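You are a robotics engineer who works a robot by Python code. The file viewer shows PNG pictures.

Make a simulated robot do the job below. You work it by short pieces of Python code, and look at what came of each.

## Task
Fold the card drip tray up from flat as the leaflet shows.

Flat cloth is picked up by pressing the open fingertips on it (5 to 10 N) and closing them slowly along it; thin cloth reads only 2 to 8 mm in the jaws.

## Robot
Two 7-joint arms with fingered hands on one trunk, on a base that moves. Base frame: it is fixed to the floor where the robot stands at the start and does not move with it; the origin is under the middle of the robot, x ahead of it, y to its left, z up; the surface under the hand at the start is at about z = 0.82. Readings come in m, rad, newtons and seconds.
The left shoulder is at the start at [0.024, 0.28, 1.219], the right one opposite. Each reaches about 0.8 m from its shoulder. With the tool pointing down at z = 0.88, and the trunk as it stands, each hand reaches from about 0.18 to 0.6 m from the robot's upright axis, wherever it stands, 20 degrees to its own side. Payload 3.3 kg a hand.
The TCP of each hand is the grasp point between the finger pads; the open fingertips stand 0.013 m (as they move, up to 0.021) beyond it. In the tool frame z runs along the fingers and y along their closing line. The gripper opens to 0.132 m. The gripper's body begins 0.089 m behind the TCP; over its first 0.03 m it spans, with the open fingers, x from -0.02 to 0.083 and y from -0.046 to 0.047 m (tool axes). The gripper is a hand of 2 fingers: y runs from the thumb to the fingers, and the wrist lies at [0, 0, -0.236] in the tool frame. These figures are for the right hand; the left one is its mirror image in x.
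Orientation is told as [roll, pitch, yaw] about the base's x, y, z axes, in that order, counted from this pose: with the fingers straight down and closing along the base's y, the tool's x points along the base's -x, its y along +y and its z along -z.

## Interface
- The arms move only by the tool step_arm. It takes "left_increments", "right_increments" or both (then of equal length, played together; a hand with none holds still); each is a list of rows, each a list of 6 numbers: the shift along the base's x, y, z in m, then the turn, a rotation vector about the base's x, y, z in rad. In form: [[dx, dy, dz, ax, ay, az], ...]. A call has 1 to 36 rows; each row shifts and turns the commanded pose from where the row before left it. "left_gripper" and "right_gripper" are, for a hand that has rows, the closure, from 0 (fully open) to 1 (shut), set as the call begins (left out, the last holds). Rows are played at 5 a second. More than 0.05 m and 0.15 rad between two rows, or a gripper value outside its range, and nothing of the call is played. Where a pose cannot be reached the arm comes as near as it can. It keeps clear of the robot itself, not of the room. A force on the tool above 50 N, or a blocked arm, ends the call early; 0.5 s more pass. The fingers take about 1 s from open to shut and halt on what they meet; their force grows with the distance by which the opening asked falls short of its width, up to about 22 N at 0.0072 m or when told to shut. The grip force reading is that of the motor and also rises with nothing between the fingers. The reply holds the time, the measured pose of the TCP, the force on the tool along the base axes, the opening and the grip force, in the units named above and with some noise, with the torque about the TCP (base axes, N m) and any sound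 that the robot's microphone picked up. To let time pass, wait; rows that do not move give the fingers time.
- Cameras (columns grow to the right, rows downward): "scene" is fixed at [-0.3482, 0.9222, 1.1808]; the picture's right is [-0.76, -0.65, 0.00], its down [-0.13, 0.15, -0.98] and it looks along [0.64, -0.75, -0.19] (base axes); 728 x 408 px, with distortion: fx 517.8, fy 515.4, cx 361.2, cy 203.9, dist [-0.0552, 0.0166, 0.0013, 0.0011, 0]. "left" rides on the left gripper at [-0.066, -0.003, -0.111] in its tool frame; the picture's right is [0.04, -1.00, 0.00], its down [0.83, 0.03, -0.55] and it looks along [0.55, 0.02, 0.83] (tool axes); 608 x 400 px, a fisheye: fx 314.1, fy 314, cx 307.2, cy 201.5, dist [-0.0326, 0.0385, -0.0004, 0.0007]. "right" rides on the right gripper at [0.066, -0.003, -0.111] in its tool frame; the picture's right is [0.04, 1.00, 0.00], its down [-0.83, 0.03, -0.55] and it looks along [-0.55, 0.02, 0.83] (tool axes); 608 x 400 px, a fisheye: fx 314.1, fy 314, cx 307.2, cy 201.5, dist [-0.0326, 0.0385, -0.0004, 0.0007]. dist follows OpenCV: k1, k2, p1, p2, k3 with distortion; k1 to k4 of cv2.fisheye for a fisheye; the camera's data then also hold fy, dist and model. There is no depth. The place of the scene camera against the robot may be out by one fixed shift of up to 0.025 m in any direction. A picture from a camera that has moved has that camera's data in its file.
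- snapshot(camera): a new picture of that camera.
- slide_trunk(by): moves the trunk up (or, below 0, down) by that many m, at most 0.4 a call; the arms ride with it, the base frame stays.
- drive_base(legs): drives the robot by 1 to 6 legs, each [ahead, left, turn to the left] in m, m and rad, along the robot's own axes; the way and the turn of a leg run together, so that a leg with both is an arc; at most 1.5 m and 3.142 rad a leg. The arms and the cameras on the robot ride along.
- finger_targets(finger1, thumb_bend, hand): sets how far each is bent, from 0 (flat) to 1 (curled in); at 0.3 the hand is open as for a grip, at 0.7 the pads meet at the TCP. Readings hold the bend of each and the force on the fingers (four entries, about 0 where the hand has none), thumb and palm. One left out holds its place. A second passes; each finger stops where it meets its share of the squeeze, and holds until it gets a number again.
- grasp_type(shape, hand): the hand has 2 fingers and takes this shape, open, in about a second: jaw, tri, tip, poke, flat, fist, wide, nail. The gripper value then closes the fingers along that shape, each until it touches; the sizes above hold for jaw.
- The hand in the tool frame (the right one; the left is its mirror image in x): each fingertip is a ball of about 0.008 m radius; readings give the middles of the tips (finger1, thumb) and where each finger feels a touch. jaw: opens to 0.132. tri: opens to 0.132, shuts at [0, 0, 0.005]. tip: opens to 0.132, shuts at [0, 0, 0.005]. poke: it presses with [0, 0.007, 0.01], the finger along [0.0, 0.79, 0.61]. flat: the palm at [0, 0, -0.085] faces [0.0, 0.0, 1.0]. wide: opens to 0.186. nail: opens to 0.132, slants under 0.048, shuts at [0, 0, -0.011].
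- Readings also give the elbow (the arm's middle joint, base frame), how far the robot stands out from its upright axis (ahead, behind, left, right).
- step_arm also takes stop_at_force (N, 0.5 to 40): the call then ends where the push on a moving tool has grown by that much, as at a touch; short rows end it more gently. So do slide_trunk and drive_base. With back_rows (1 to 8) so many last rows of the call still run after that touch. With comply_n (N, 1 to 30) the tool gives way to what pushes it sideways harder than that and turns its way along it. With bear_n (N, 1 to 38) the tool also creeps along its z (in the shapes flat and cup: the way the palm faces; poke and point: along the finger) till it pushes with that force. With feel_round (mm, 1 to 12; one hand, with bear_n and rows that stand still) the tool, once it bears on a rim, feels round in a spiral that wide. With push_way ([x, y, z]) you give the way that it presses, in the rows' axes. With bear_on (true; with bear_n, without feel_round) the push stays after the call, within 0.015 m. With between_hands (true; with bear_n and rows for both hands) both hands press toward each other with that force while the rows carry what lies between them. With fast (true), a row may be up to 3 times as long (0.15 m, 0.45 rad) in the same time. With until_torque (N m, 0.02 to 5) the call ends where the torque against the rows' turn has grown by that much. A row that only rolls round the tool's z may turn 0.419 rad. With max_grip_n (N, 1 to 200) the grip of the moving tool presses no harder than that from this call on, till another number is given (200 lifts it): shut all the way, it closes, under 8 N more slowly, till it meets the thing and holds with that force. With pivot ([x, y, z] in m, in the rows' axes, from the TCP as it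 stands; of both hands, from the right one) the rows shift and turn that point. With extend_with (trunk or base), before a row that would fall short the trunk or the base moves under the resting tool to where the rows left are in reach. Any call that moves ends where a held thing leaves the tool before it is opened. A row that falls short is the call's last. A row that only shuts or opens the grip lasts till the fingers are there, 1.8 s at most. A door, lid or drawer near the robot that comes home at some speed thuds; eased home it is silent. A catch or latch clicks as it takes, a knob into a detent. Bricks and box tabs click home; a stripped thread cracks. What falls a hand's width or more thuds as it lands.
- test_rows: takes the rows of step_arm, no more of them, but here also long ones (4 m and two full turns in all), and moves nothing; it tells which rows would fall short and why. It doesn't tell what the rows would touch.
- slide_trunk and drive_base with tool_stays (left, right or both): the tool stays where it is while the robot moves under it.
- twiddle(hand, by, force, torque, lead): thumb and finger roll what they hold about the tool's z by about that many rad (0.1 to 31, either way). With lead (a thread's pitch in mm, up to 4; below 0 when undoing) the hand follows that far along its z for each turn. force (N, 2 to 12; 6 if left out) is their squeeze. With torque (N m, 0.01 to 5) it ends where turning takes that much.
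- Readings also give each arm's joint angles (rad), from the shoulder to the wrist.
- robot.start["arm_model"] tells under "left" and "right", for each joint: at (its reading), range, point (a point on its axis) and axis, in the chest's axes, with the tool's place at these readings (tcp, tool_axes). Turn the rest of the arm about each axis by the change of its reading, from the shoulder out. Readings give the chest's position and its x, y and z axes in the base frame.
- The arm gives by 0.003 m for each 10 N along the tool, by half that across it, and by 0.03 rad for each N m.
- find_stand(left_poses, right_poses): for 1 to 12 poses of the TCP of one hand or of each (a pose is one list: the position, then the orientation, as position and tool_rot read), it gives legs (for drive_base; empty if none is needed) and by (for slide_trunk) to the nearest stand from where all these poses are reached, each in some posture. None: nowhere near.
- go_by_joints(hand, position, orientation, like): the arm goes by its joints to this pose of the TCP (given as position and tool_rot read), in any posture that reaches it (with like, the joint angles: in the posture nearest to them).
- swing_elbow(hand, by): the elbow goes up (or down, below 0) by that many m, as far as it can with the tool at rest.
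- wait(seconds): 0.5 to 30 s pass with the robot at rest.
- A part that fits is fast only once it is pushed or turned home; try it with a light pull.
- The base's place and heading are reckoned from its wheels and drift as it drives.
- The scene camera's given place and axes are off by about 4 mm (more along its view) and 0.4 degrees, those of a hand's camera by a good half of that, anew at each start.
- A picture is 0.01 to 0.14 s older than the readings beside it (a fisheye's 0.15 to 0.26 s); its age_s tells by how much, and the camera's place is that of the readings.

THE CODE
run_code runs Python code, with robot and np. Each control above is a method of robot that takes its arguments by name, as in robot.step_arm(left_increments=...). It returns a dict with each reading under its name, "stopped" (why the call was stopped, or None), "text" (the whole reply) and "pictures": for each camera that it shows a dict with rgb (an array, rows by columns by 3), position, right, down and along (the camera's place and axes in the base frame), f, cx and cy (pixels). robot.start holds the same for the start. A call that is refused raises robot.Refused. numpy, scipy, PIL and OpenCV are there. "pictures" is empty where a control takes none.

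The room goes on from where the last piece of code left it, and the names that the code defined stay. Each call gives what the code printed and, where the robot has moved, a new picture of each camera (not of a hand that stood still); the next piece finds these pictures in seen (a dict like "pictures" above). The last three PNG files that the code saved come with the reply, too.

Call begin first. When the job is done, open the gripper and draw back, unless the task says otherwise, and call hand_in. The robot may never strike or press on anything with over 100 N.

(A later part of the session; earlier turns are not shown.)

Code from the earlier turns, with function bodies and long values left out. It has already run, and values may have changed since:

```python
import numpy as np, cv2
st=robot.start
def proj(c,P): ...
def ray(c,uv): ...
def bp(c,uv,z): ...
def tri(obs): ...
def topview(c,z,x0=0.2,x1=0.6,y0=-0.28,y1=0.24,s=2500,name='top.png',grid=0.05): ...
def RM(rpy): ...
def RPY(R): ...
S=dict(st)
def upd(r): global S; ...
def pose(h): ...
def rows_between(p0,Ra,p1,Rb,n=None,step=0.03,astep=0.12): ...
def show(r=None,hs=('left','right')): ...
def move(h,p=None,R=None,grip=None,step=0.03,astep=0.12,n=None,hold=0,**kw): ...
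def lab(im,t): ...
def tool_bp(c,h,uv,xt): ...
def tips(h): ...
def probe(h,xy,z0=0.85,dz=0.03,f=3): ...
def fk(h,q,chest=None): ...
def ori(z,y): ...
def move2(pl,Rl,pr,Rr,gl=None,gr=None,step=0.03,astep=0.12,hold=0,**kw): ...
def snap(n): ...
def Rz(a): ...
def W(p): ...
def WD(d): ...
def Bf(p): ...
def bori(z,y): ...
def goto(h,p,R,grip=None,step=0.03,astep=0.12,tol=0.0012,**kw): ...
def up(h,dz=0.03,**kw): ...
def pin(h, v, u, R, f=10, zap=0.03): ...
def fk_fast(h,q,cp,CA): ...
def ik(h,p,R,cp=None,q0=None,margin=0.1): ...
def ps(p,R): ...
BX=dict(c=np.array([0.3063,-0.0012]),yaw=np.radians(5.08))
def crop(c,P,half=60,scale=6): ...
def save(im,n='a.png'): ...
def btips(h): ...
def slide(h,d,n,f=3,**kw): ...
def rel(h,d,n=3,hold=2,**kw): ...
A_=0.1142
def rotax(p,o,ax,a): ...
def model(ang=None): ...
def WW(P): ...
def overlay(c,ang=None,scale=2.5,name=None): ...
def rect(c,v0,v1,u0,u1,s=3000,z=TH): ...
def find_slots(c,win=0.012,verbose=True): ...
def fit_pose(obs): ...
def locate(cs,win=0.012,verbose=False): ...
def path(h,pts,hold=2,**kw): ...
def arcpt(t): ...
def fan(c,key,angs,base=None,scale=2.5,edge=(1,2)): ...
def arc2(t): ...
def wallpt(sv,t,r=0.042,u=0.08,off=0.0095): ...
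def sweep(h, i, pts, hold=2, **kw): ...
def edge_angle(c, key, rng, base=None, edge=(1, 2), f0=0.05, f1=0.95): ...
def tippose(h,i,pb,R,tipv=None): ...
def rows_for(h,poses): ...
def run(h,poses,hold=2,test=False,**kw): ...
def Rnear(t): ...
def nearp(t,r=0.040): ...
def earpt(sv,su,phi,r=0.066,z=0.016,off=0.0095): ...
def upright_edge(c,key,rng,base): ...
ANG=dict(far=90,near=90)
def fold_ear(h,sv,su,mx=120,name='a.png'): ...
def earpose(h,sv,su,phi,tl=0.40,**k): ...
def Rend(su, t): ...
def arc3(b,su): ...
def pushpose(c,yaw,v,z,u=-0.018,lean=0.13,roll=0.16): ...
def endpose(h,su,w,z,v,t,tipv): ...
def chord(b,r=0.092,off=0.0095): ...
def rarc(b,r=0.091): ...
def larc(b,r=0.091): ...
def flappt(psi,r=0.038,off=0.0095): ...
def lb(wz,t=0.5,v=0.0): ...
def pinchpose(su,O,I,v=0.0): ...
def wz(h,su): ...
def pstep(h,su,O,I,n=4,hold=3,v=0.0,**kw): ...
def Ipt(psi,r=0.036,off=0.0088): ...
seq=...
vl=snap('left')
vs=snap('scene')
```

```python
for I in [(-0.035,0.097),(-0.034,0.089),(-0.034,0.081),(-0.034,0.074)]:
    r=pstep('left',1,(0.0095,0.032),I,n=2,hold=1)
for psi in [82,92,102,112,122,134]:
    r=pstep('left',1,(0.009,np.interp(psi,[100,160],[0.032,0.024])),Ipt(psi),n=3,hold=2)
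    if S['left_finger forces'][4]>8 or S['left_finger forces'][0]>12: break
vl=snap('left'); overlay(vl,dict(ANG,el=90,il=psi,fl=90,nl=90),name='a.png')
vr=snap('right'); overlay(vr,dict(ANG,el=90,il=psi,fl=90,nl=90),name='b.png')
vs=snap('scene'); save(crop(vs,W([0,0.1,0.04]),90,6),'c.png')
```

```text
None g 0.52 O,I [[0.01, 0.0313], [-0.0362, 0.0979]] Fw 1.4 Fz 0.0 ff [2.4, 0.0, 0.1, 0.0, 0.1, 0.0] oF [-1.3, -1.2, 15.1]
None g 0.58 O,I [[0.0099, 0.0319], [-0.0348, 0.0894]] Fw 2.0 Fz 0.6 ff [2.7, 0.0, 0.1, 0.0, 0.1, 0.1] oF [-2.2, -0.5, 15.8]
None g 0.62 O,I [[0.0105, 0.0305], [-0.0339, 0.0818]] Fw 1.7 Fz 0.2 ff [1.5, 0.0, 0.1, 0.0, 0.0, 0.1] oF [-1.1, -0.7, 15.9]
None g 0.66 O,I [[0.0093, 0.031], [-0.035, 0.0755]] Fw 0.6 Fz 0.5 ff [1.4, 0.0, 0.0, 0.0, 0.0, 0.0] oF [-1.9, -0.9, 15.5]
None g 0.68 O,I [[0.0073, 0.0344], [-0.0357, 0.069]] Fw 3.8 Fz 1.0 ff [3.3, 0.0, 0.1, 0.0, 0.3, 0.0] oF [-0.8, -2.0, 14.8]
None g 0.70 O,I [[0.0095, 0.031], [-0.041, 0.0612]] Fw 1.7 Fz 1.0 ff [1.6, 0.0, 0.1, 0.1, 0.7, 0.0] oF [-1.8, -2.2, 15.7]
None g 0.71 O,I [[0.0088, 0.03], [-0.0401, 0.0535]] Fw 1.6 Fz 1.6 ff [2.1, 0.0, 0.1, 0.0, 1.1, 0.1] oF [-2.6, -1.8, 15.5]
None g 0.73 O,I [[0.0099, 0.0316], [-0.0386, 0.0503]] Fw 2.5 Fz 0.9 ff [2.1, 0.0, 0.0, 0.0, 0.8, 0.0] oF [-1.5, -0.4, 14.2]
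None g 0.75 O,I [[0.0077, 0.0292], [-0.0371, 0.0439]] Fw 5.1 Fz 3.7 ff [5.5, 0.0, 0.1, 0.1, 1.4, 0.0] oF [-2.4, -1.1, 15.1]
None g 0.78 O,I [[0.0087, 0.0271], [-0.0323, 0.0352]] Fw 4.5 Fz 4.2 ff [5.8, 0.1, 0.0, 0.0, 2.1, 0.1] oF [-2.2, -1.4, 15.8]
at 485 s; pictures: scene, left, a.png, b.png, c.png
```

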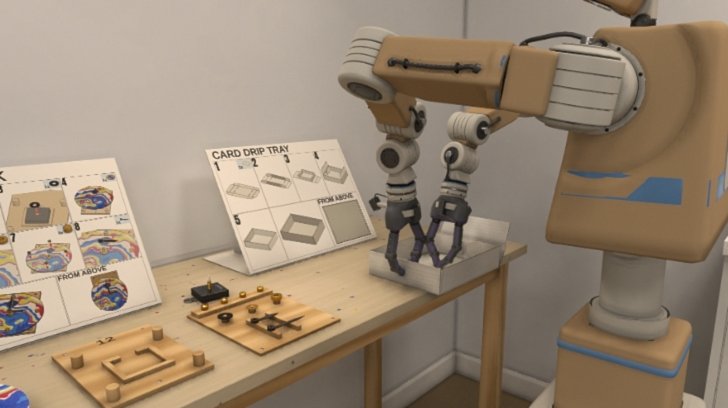

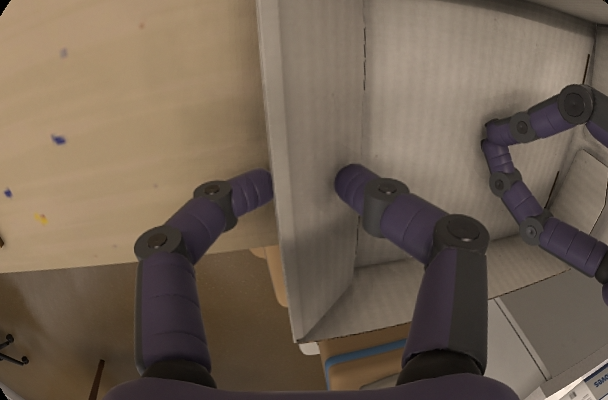

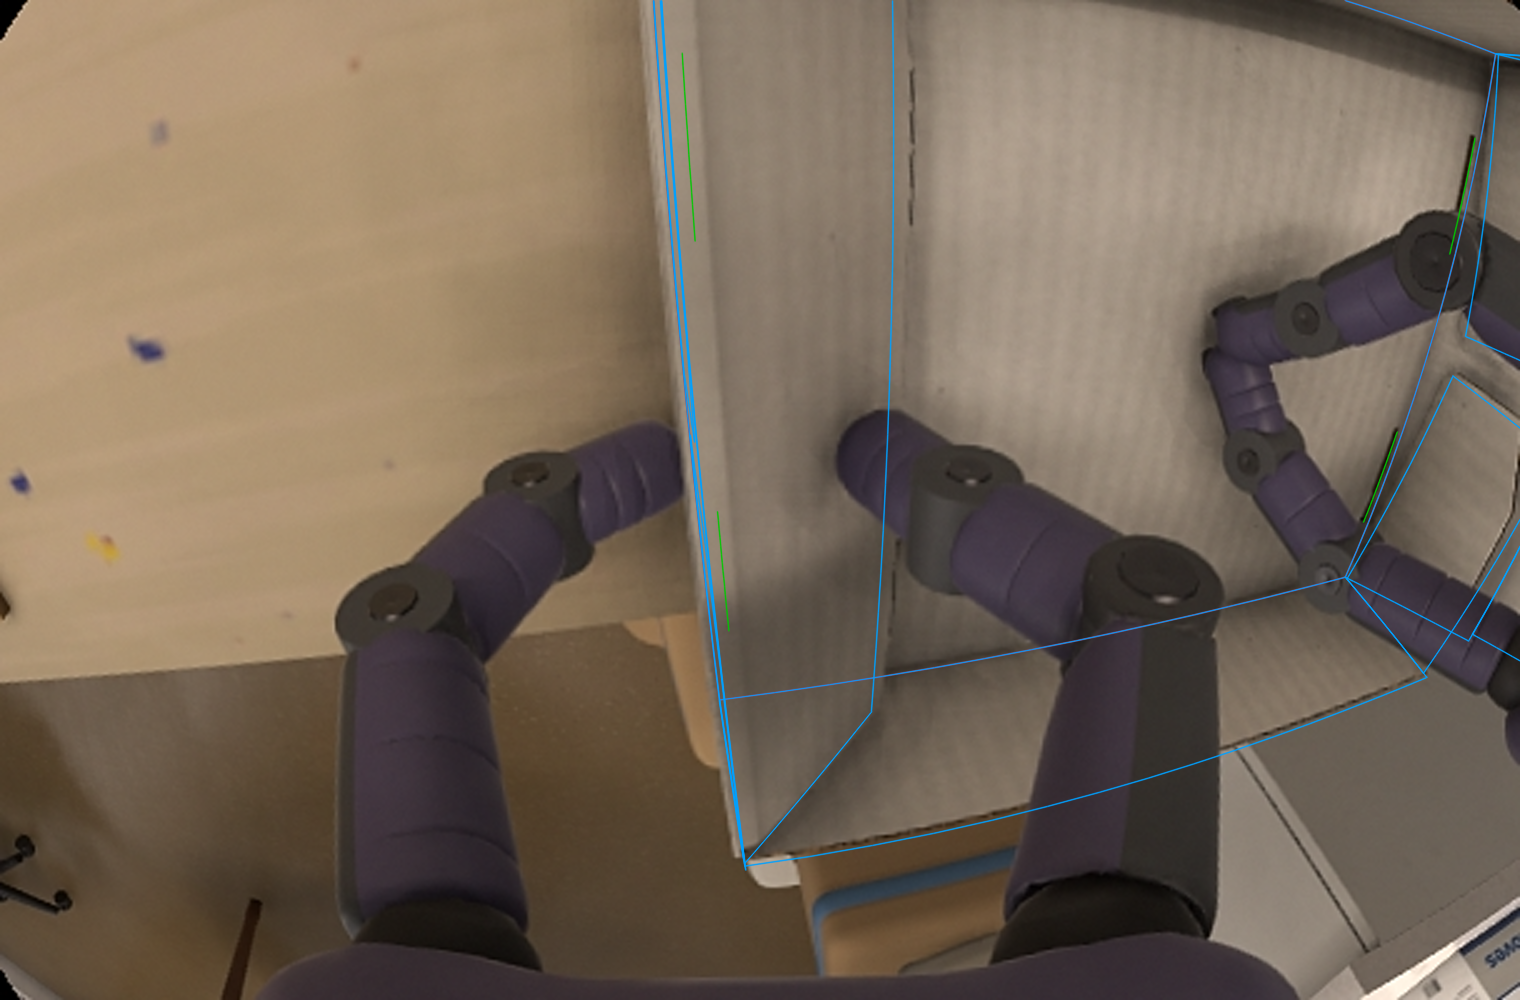

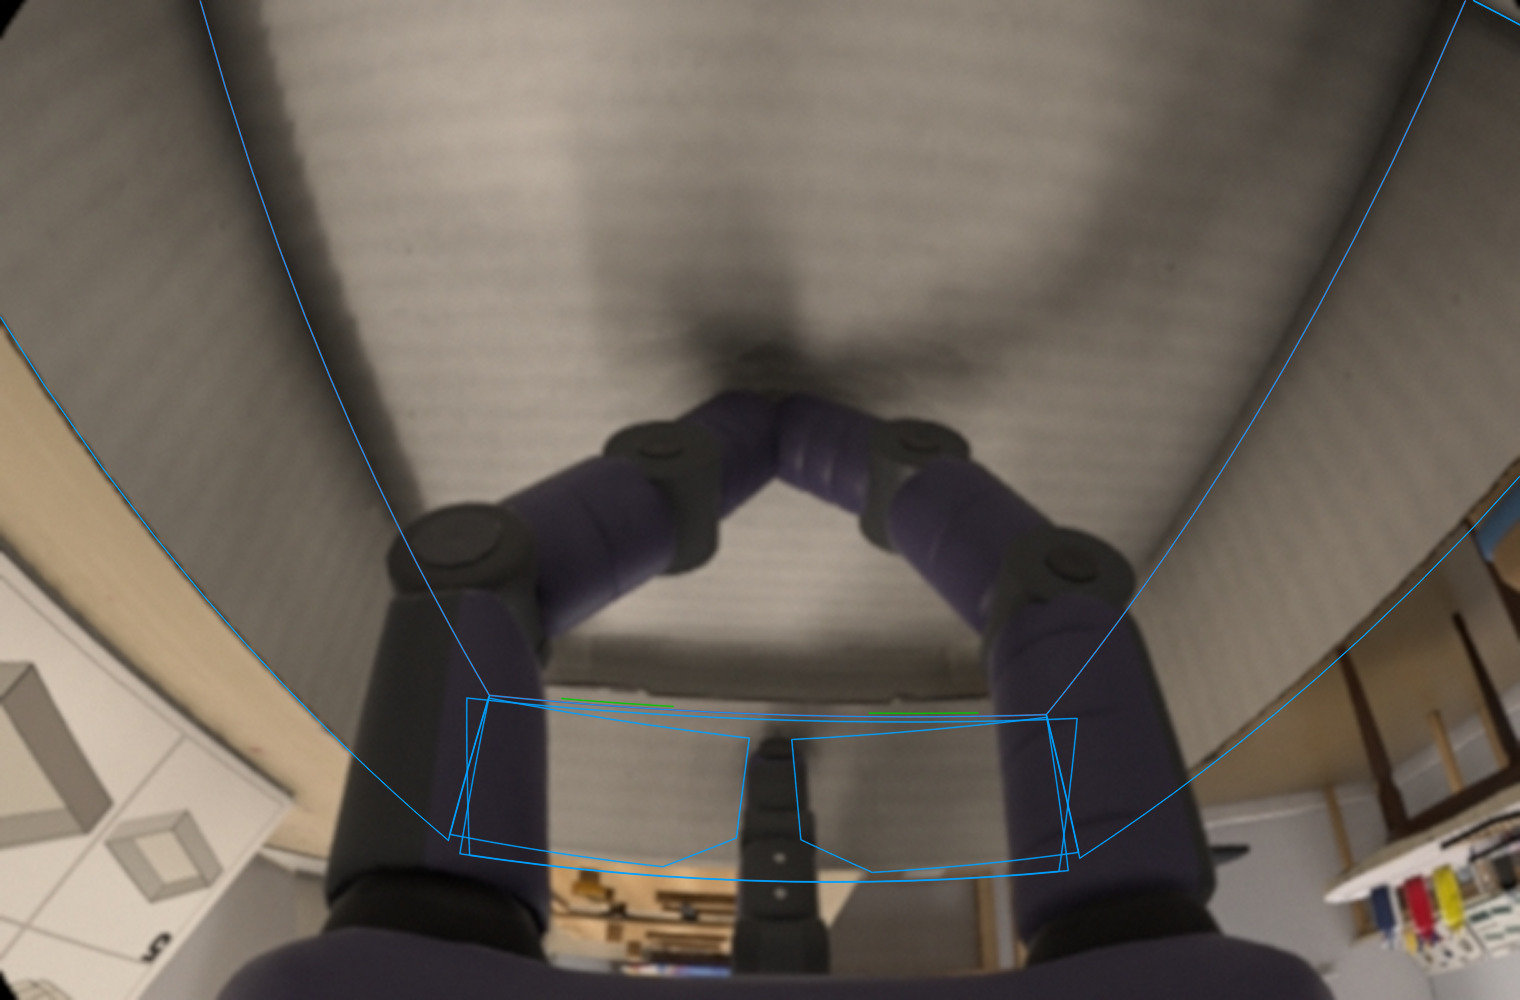

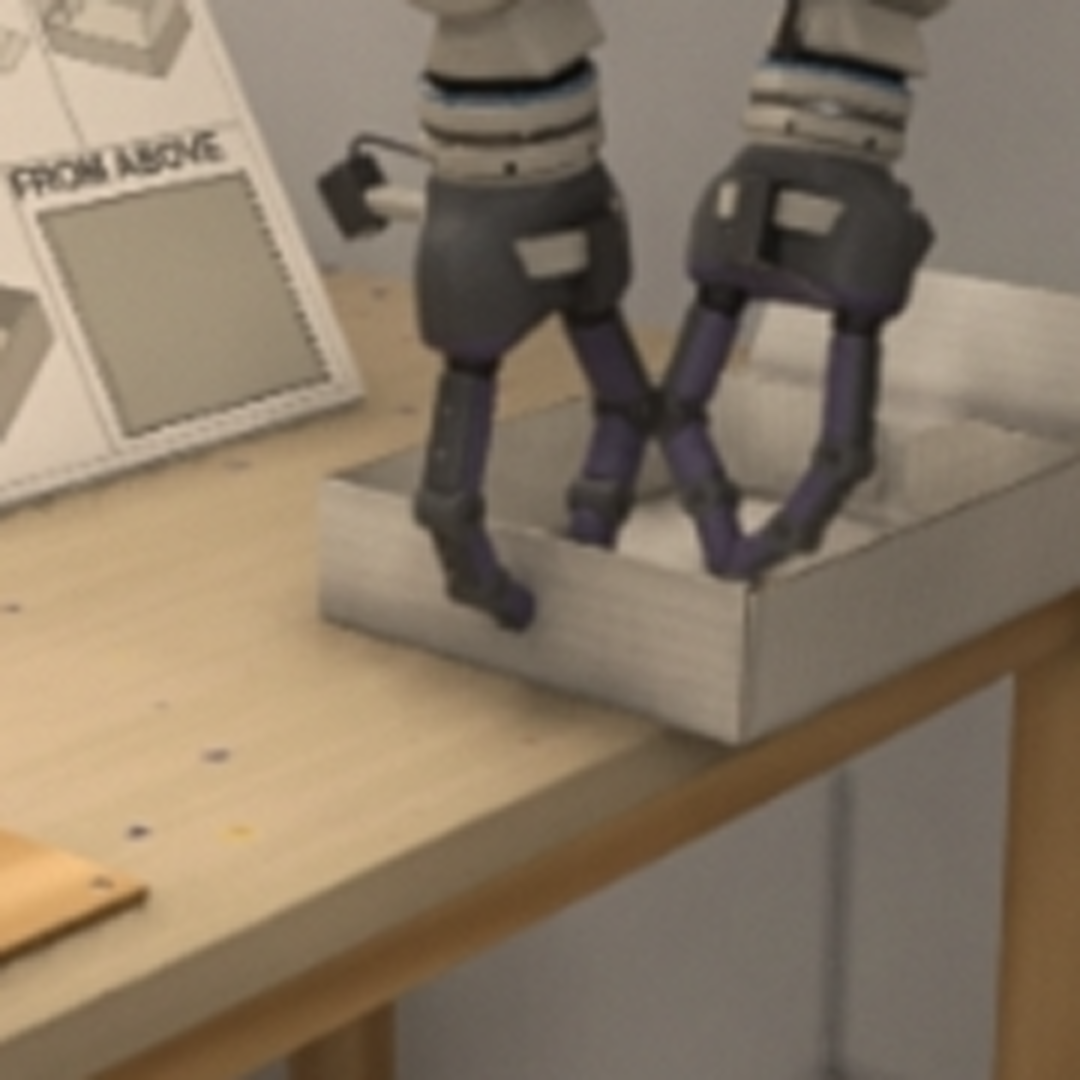

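```python
for psi in [145,155,164,172,180]:
    I=Ipt(psi,r=0.035)
    r=pstep('left',1,(0.0097,max(I[1],0.02) if psi>150 else 0.026),(I[0],max(I[1],0.02)),n=3,hold=3)
    if S['left_finger forces'][4]>12: break
print(r['text'])
vl=snap('left'); save(cv2.resize(vl['rgb'],None,fx=2.5,fy=2.5,interpolation=cv2.INTER_CUBIC),'a.png')
vr=snap('right'); save(crop(vr,W([0,A_,0.02]),130,5)[::-1,::-1],'b.png')
```

```text
None g 0.81 O,I [[0.0071, 0.0253], [-0.0323, 0.0299]] Fw 3.7 Fz 3.1 ff [4.7, 0.0, 0.0, 0.1, 1.5, 0.1] oF [-1.5, -0.6, 15.3]
None g 0.84 O,I [[0.0082, 0.0265], [-0.0277, 0.0267]] Fw 3.0 Fz 2.4 ff [3.2, 0.1, 0.1, 0.0, 1.4, 0.0] oF [-2.0, -0.2, 16.2]
None g 0.87 O,I [[0.0081, 0.0253], [-0.0204, 0.0265]] Fw 3.0 Fz 5.8 ff [6.2, 0.1, 0.1, 0.0, 4.1, 0.0] oF [-2.0, -1.3, 14.4]
None g 0.91 O,I [[0.007, 0.0244], [-0.0189, 0.0233]] Fw 1.0 Fz 12.2 ff [16.9, 0.1, 0.1, 0.1, 18.1, 0.0] oF [-2.1, 0.0, 17.5]
t: 491.9
left_position: [0.2336, 0.1052, 0.8473]
left_tool_rot: [-0.002, -0.003, -0.054]
left_wrist_force: [-3.9, 0.6, 13.4]
left_mean force: [-3.55, 1.16, 12.16]
left_moment: [-0.04, 0.02, 0.02]
left_opening: 0.0178
left_finger_force: 18.5
left_shape: jaw
left_bend: [0.68, 0.65]
left_finger forces: [16.9, 0.1, 0.1, 0.1, 18.1, 0.0]
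left_fingertips: [[-0.0001, 0.0132, 0.0024], [0.0, -0.0127, 0.0035]]
left_touch: [[0.0001, 0.0081, 0.0022], [0.0002, -0.0082, 0.0046]]
left_joint angles: [1.772, 0.051, -2.107, 1.496, -1.054, 0.213, -1.744]
left_elbow: [0.1466, 0.2675, 1.2453]
right_position: [0.2345, -0.0222, 0.8355]
right_tool_rot: [-0.008, -0.298, 1.526]
right_wrist_force: [-2.1, 0.0, 17.5]
right_mean force: [-1.25, 0.0, 16.41]
right_still pressing with: 16
right_moment: [0.01, -0.02, 0.01]
right_opening: 0.0
right_finger_force: 22.3
right_shape: jaw
right_bend: [0.72, 0.71]
right_finger forces: [0.0, 0.0, 0.1, 0.0, 0.0, 0.0]
right_fingertips: [[0.0003, 0.0043, 0.0054], [-0.0001, -0.0058, 0.0046]]
right_joint angles: [1.639, 0.098, -1.991, 1.482, -0.86, 0.108, -0.105]
right_elbow: [0.1538, -0.2811, 1.208]
left joints allow a turn about the tool's z of: [1.396, -4.887]
trunk travel left (down, up): [-0.487, 0.274]
robot x, y, heading: [-0.1633, 0.0001, 0.001]
stands out: [0.491, 0.28, 0.346, 0.349]
chest position: [-0.1585, -0.0011, 1.2062]
chest axes: [[0.9997, 0.0022, -0.0243], [-0.0022, 1.0, 0.0], [0.0243, 0.0, 0.9997]]
at 492 s; pictures: scene, left, a.png, b.png
```

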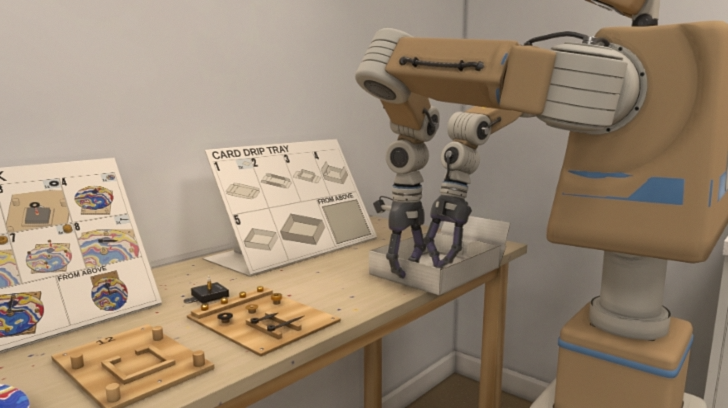

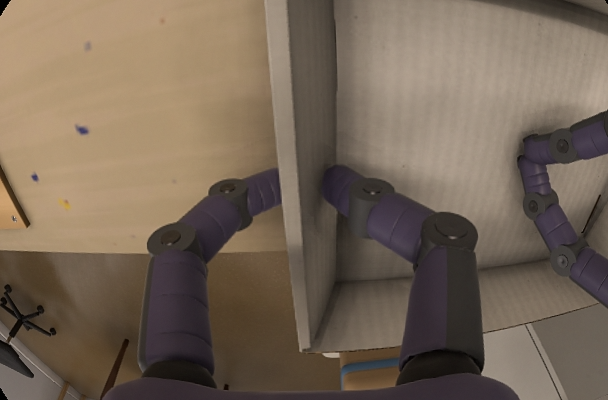

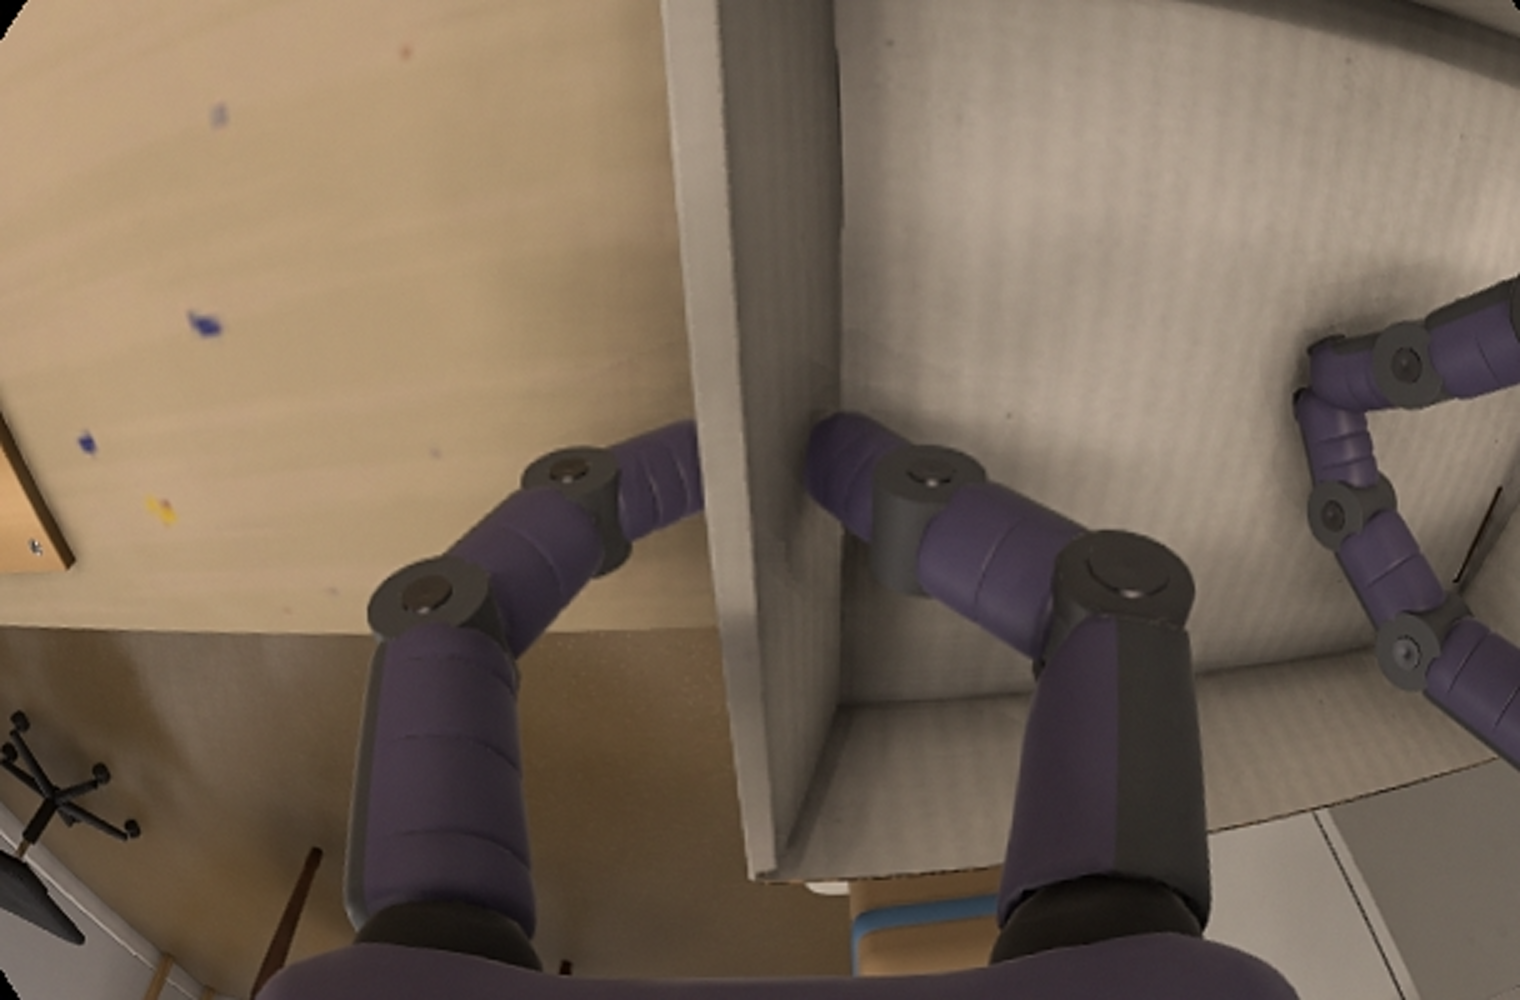

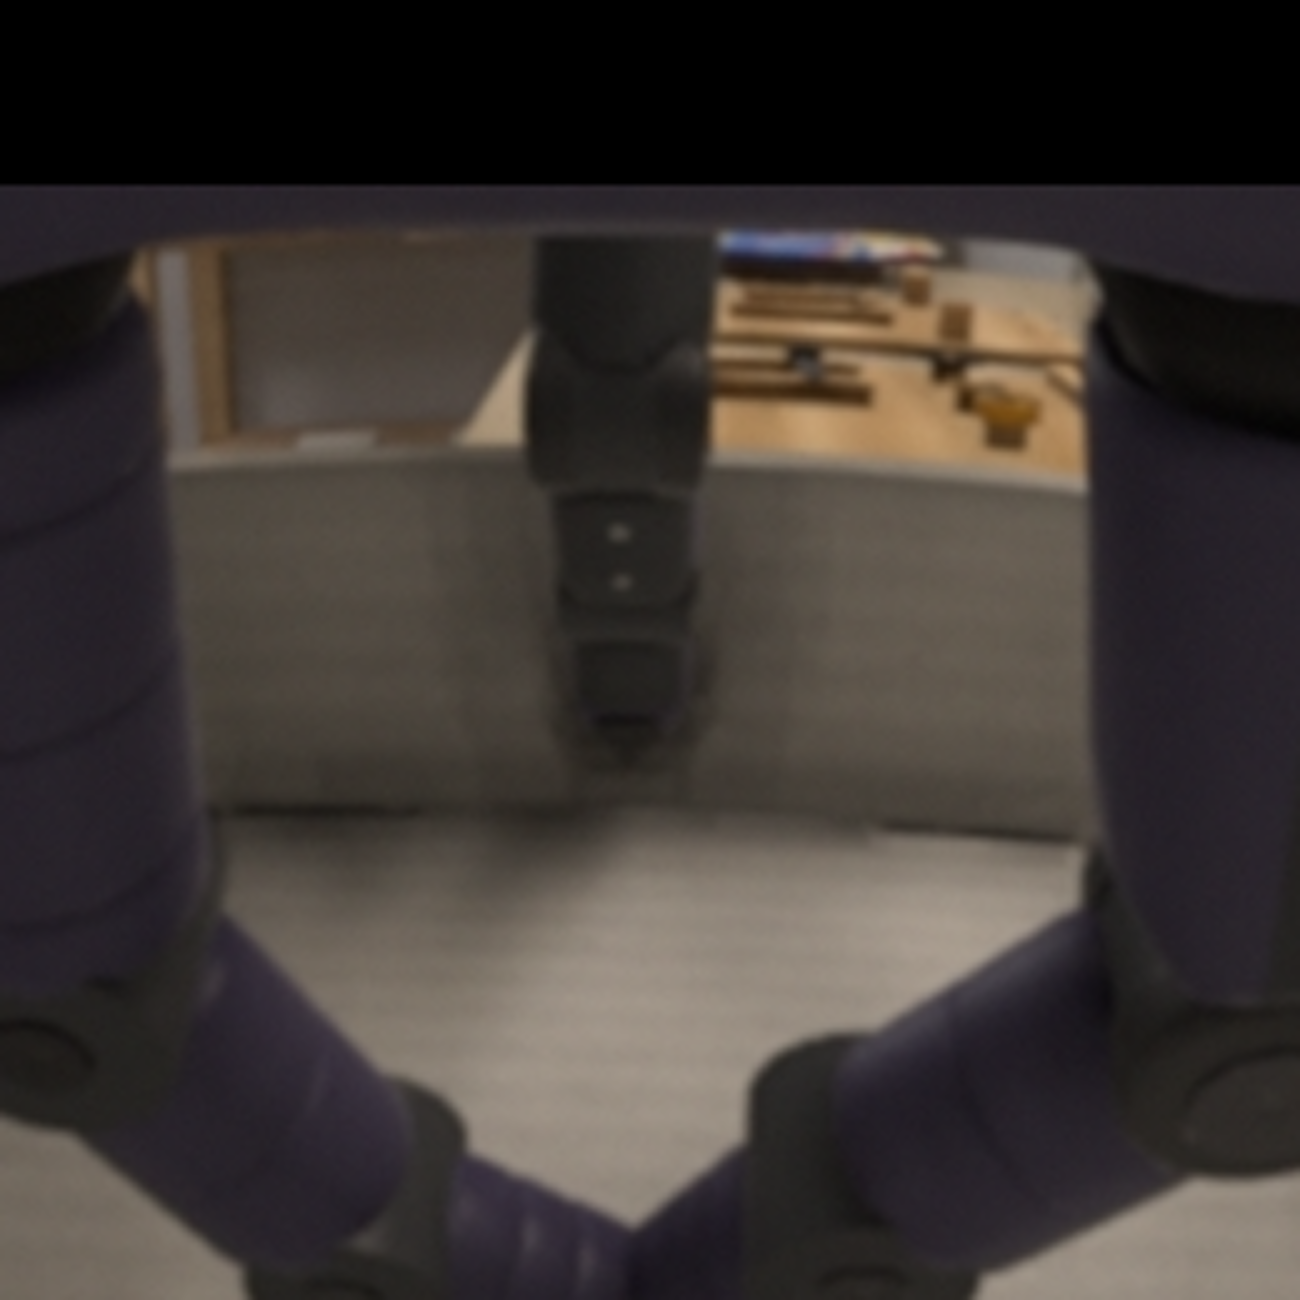

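```python
def rel2(h,su,d,g=None,n=2,hold=3,**kw):
    a={h+'_increments':[list(np.r_[WD(d)/n,0,0,0])]*n+[[0]*6]*hold}
    if g is not None:a[h+'_gripper']=g
    r=upd(robot.step_arm(**a,**kw))
    F=Rz(-BX['yaw'])@np.array(r.get(h+'_mean force',S[h+'_wrist_force']))
    print(r['stopped'],'open',S[h+'_opening'],'O,I',wz(h,su),'Fv %.1f Fw %.1f Fz %.1f'%(F[0],su*F[1],F[2]),'ff',S[h+'_finger forces'],'oF',S[('right' if h=='left' else 'left')+'_wrist_force'])
    extra={k:v for k,v in r.items() if k not in st and 'mean' not in k and 'touch' not in k and 'pressing' not in k and 'allow' not in k}
    if extra: print('   !!',extra)
    return r
r=rel2('left',1,[-0.001,0,0.002])
r=rel2('left',1,[-0.001,0,0.002])
r=rel2('left',1,[0,0,0.0015])
```

```text
None open 0.0177 O,I [[0.0071, 0.0247], [-0.0188, 0.0236]] Fv -2.7 Fw 1.1 Fz 8.9 ff [16.1, 0.0, 0.0, 0.0, 16.2, 0.0] oF [-2.0, -0.4, 15.3]
None open 0.0179 O,I [[0.0074, 0.0248], [-0.0185, 0.0237]] Fv 1.2 Fw 1.0 Fz 3.5 ff [14.1, 0.0, 0.0, 0.0, 13.5, 0.1] oF [-2.6, -0.3, 14.9]
None open 0.0173 O,I [[0.0079, 0.025], [-0.018, 0.0239]] Fv 1.3 Fw 1.5 Fz 0.6 ff [13.2, 0.1, 0.0, 0.1, 11.9, 0.0] oF [-2.6, 0.0, 15.3]
at 495 s; pictures: scene
```

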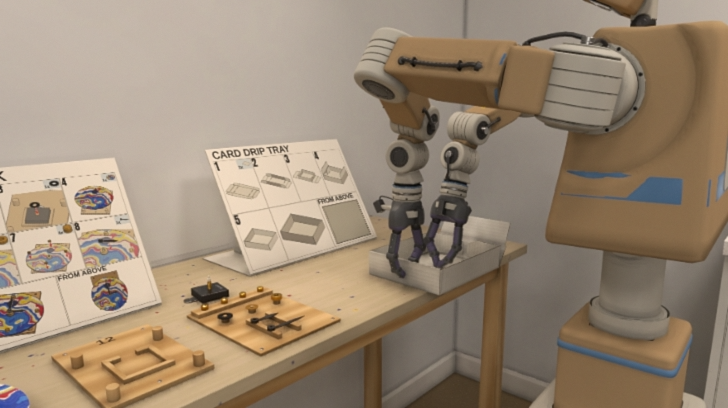

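```python
r=rel2('left',1,[0,0.001,0.001],g=0.94,hold=4)
r=rel2('left',1,[0,0.001,0.0005],g=1.0,hold=5)
print([l for l in r['text'].split('\n') if 'sound' in l or 'click' in l])
vl=snap('left'); save(cv2.resize(vl['rgb'],None,fx=2.5,fy=2.5,interpolation=cv2.INTER_CUBIC),'a.png')
```

```text
None open 0.0158 O,I [[0.0076, 0.0239], [-0.0166, 0.0237]] Fv 2.4 Fw 1.0 Fz 0.0 ff [18.1, 0.0, 0.0, 0.1, 16.4, 0.0] oF [-1.8, -1.2, 15.1]
None open 0.0151 O,I [[0.0079, 0.0246], [-0.0156, 0.025]] Fv 3.6 Fw 0.2 Fz 0.1 ff [17.1, 0.0, 0.0, 0.0, 16.2, 0.0] oF [-2.2, -0.5, 15.3]
[]
at 499 s; pictures: scene, a.png
```

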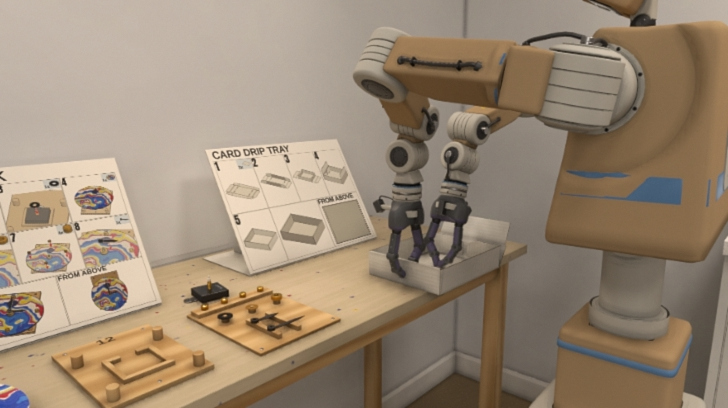

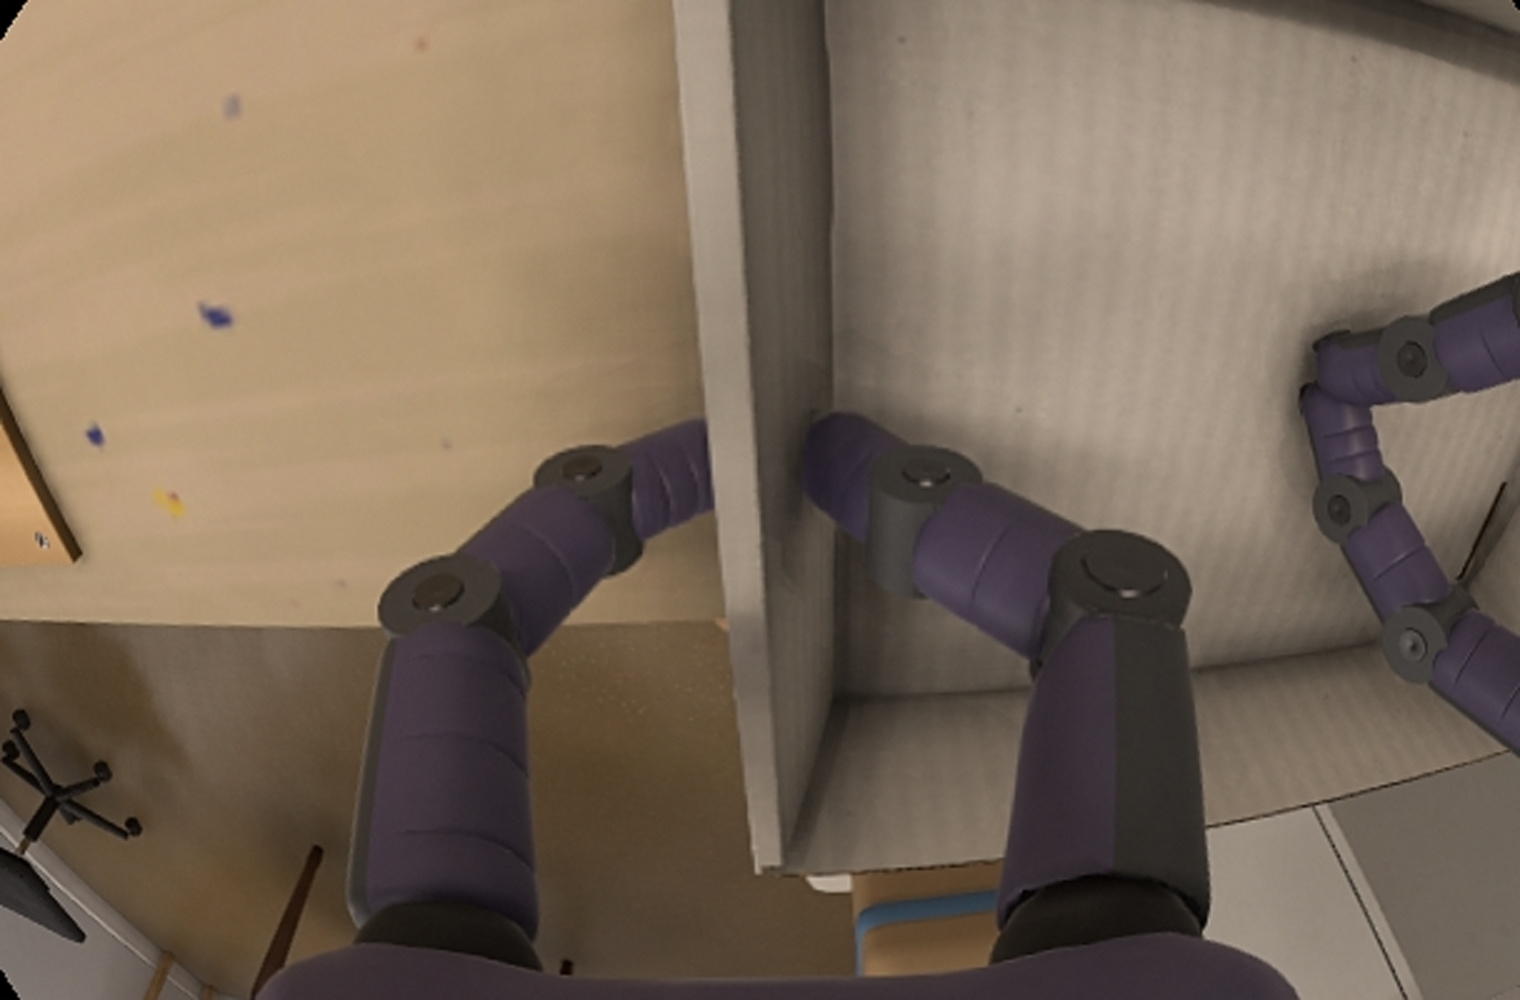

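```python
r=upd(robot.wait(seconds=2)); print(S['left_opening'],wz('left',1),S['left_finger forces'])
r=rel2('left',1,[0,-0.001,0],g=0.80,hold=3)
r=pstep('left',1,(0.0105,0.0155),(-0.029,0.0155),n=4,hold=2)
r=pstep('left',1,(0.0095,0.015),(-0.022,0.015),n=2,hold=2)
r=rel2('left',1,[0,0.0015,0.0005],g=1.0,hold=6)
print([l for l in r['text'].split('\n') if 'sound' in l or 'click' in l])
vl=snap('left'); save(cv2.resize(vl['rgb'],None,fx=2.5,fy=2.5,interpolation=cv2.INTER_CUBIC),'a.png')
```

```text
0.0135 [[0.0075, 0.0236], [-0.0128, 0.0247]] [16.5, 0.0, 0.0, 0.0, 15.2, 0.1]
None open 0.0266 O,I [[0.0167, 0.0233], [-0.0265, 0.0235]] Fv -0.4 Fw 0.1 Fz 0.0 ff [0.1, 0.0, 0.1, 0.0, 0.0, 0.0] oF [-2.1, -1.4, 15.1]
None g 0.82 O,I [[0.0111, 0.017], [-0.0277, 0.0172]] Fw -0.7 Fz 0.1 ff [0.1, 0.0, 0.0, 0.1, 0.0, 0.0] oF [-3.3, -0.5, 16.5]
None g 0.88 O,I [[0.0103, 0.0159], [-0.0168, 0.0167]] Fw 2.8 Fz 0.8 ff [4.8, 0.0, 0.1, 0.0, 2.4, 0.0] oF [-1.8, -0.2, 14.5]
None open 0.0119 O,I [[0.0083, 0.0153], [-0.0087, 0.0166]] Fv 0.2 Fw 4.3 Fz -0.2 ff [18.0, 0.0, 0.0, 0.1, 13.5, 0.0] oF [-1.7, -1.3, 15.9]
[]
at 509 s; pictures: scene, left, a.png
```

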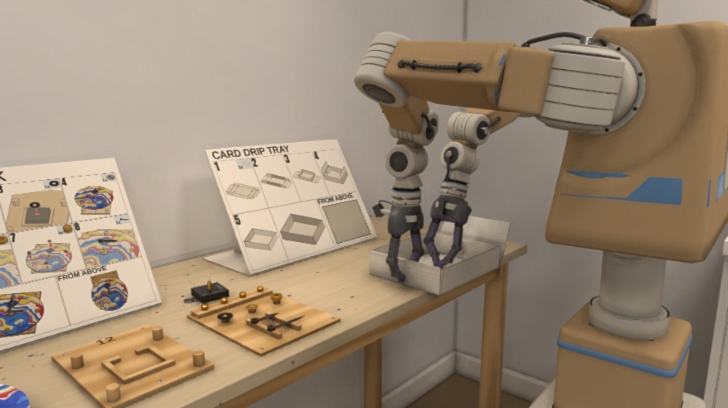

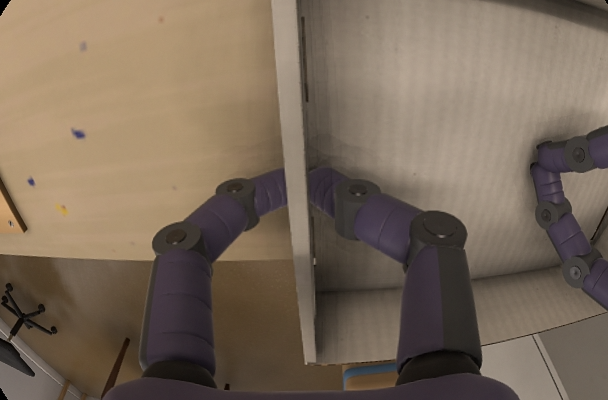

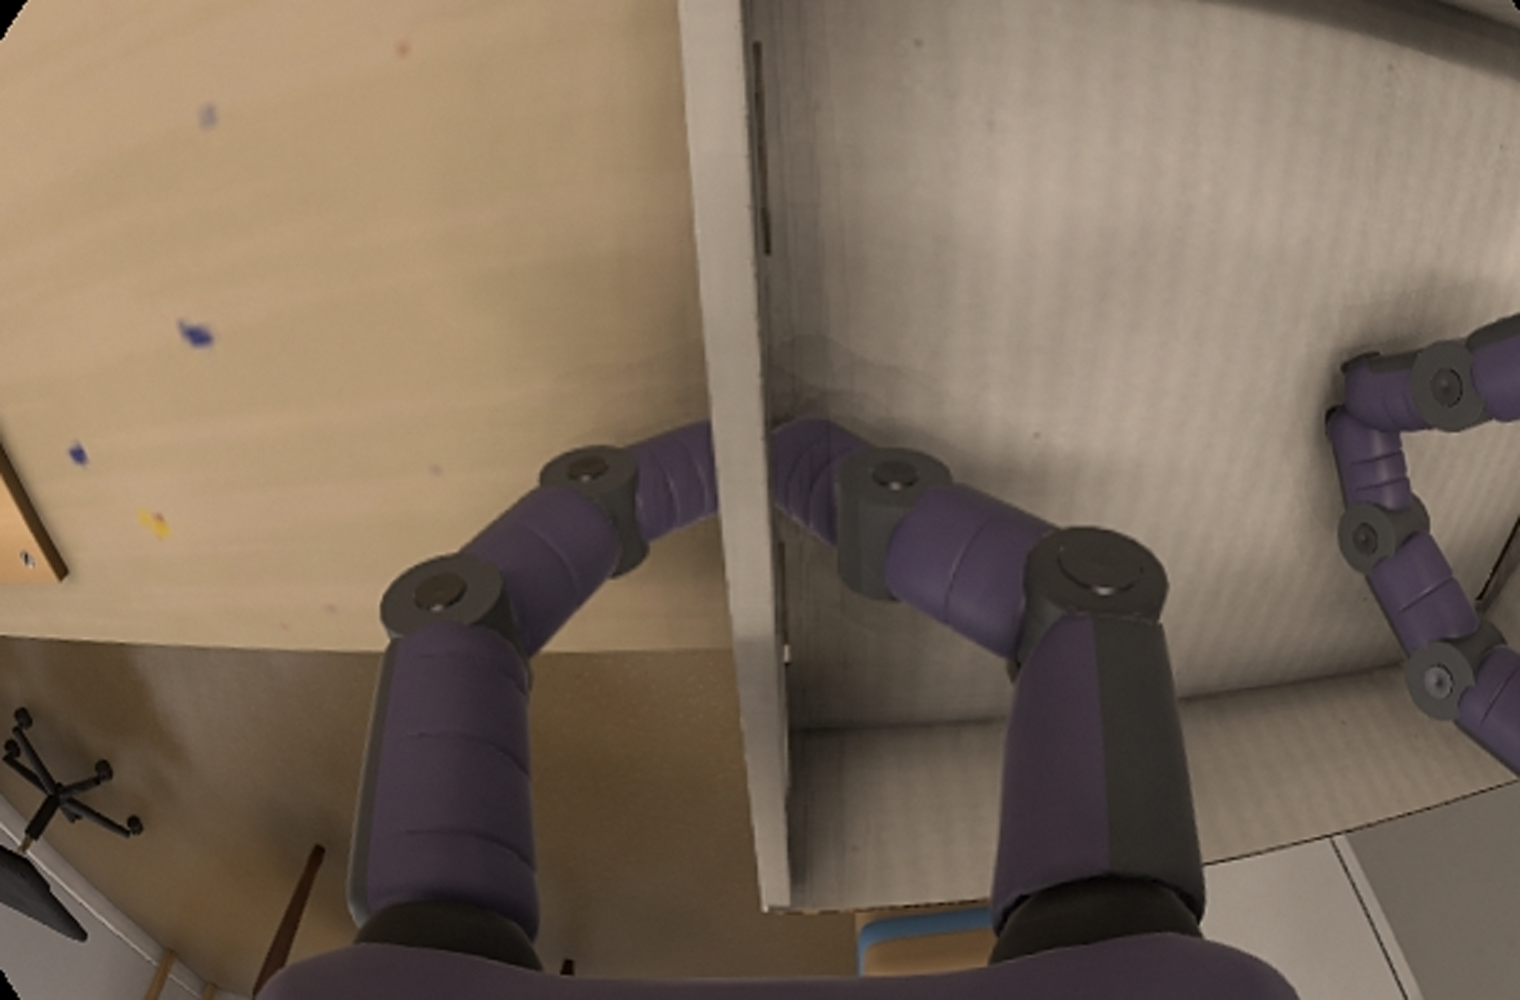

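```python
print(r['text'])
KNOWN=set(st.keys())
LOG=[]
def upd(r):
    global S
    for k,v in r.items():
        if k!='pictures': S[k]=v
    LOG.append(r.get('text',''))
    for l in r.get('text','').split('\n'):
        k=l.split(':')[0]
        if k not in KNOWN and not any(x in k for x in ('mean force','touch','still pressing','allow a turn','stopped in row')) and l.strip(): print('   >>',l)
    return r
r=upd(robot.wait(seconds=1.0))
r=rel2('left',1,[0,0,0],g=0.85,hold=3)
r=rel2('left',1,[0,0,0.005],g=0.6,hold=3)
r=upd(robot.wait(seconds=1.5))
vl=snap('left'); save(cv2.resize(vl['rgb'],None,fx=2.5,fy=2.5,interpolation=cv2.INTER_CUBIC),'a.png')
vr=snap('right'); save(crop(vr,W([0,A_,0.02]),110,5)[::-1,::-1],'b.png')
```

```text
t: 509.3
left_position: [0.234, 0.1098, 0.8391]
left_tool_rot: [0.006, 0.002, -0.052]
left_wrist_force: [1.1, 4.4, 0.1]
left_mean force: [0.44, 4.25, -0.18]
left_moment: [0.05, -0.02, -0.01]
left_opening: 0.0119
left_finger_force: 22.5
left_shape: jaw
left_bend: [0.7, 0.68]
left_finger forces: [18.0, 0.0, 0.0, 0.1, 13.5, 0.0]
left_fingertips: [[0.0005, 0.0099, 0.0034], [-0.0003, -0.0071, 0.002]]
left_touch: [[0.0, 0.005, 0.0033], [0.0, -0.0011, 0.0017]]
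left_joint angles: [1.756, 0.047, -2.115, 1.491, -1.052, 0.201, -1.745]
left_elbow: [0.1486, 0.2695, 1.2373]
right_position: [0.2346, -0.0224, 0.8355]
right_tool_rot: [-0.004, -0.295, 1.528]
right_wrist_force: [-1.7, -1.3, 15.9]
right_mean force: [-2.22, -1.75, 15.45]
right_still pressing with: 16
right_moment: [-0.07, -0.02, 0.0]
right_opening: 0.0
right_finger_force: 22.6
right_shape: jaw
right_bend: [0.72, 0.71]
right_finger forces: [0.1, 0.0, 0.0, 0.0, 0.0, 0.0]
right_fingertips: [[0.0003, 0.0043, 0.0054], [-0.0001, -0.0058, 0.0046]]
right_joint angles: [1.641, 0.099, -1.99, 1.491, -0.864, 0.105, -0.099]
right_elbow: [0.153, -0.2852, 1.2115]
left joints allow a turn about the tool's z of: [1.396, -4.887]
trunk travel left (down, up): [-0.487, 0.274]
robot x, y, heading: [-0.1632, 0.0001, 0.001]
stands out: [0.492, 0.28, 0.346, 0.348]
chest position: [-0.1576, -0.0001, 1.2056]
chest axes: [[0.9997, 0.0022, -0.0259], [-0.0022, 1.0, -0.0005], [0.0259, 0.0006, 0.9997]]
   >> heard: click, click, click, click
None open 0.0173 O,I [[0.0121, 0.015], [-0.0132, 0.0162]] Fv 0.0 Fw 0.8 Fz 0.5 ff [0.2, 0.0, 0.0, 0.1, 0.1, 0.0] oF [-2.3, -0.3, 14.9]
   !! {'heard': 'click, click, click, click'}
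None open 0.0526 O,I [[0.0272, 0.0204], [-0.0407, 0.0203]] Fv -0.2 Fw -0.1 Fz 0.1 ff [0.0, 0.1, 0.1, 0.0, 0.1, 0.1] oF [-2.4, -0.4, 15.4]
at 516 s; pictures: scene, left, a.png, b.png
```

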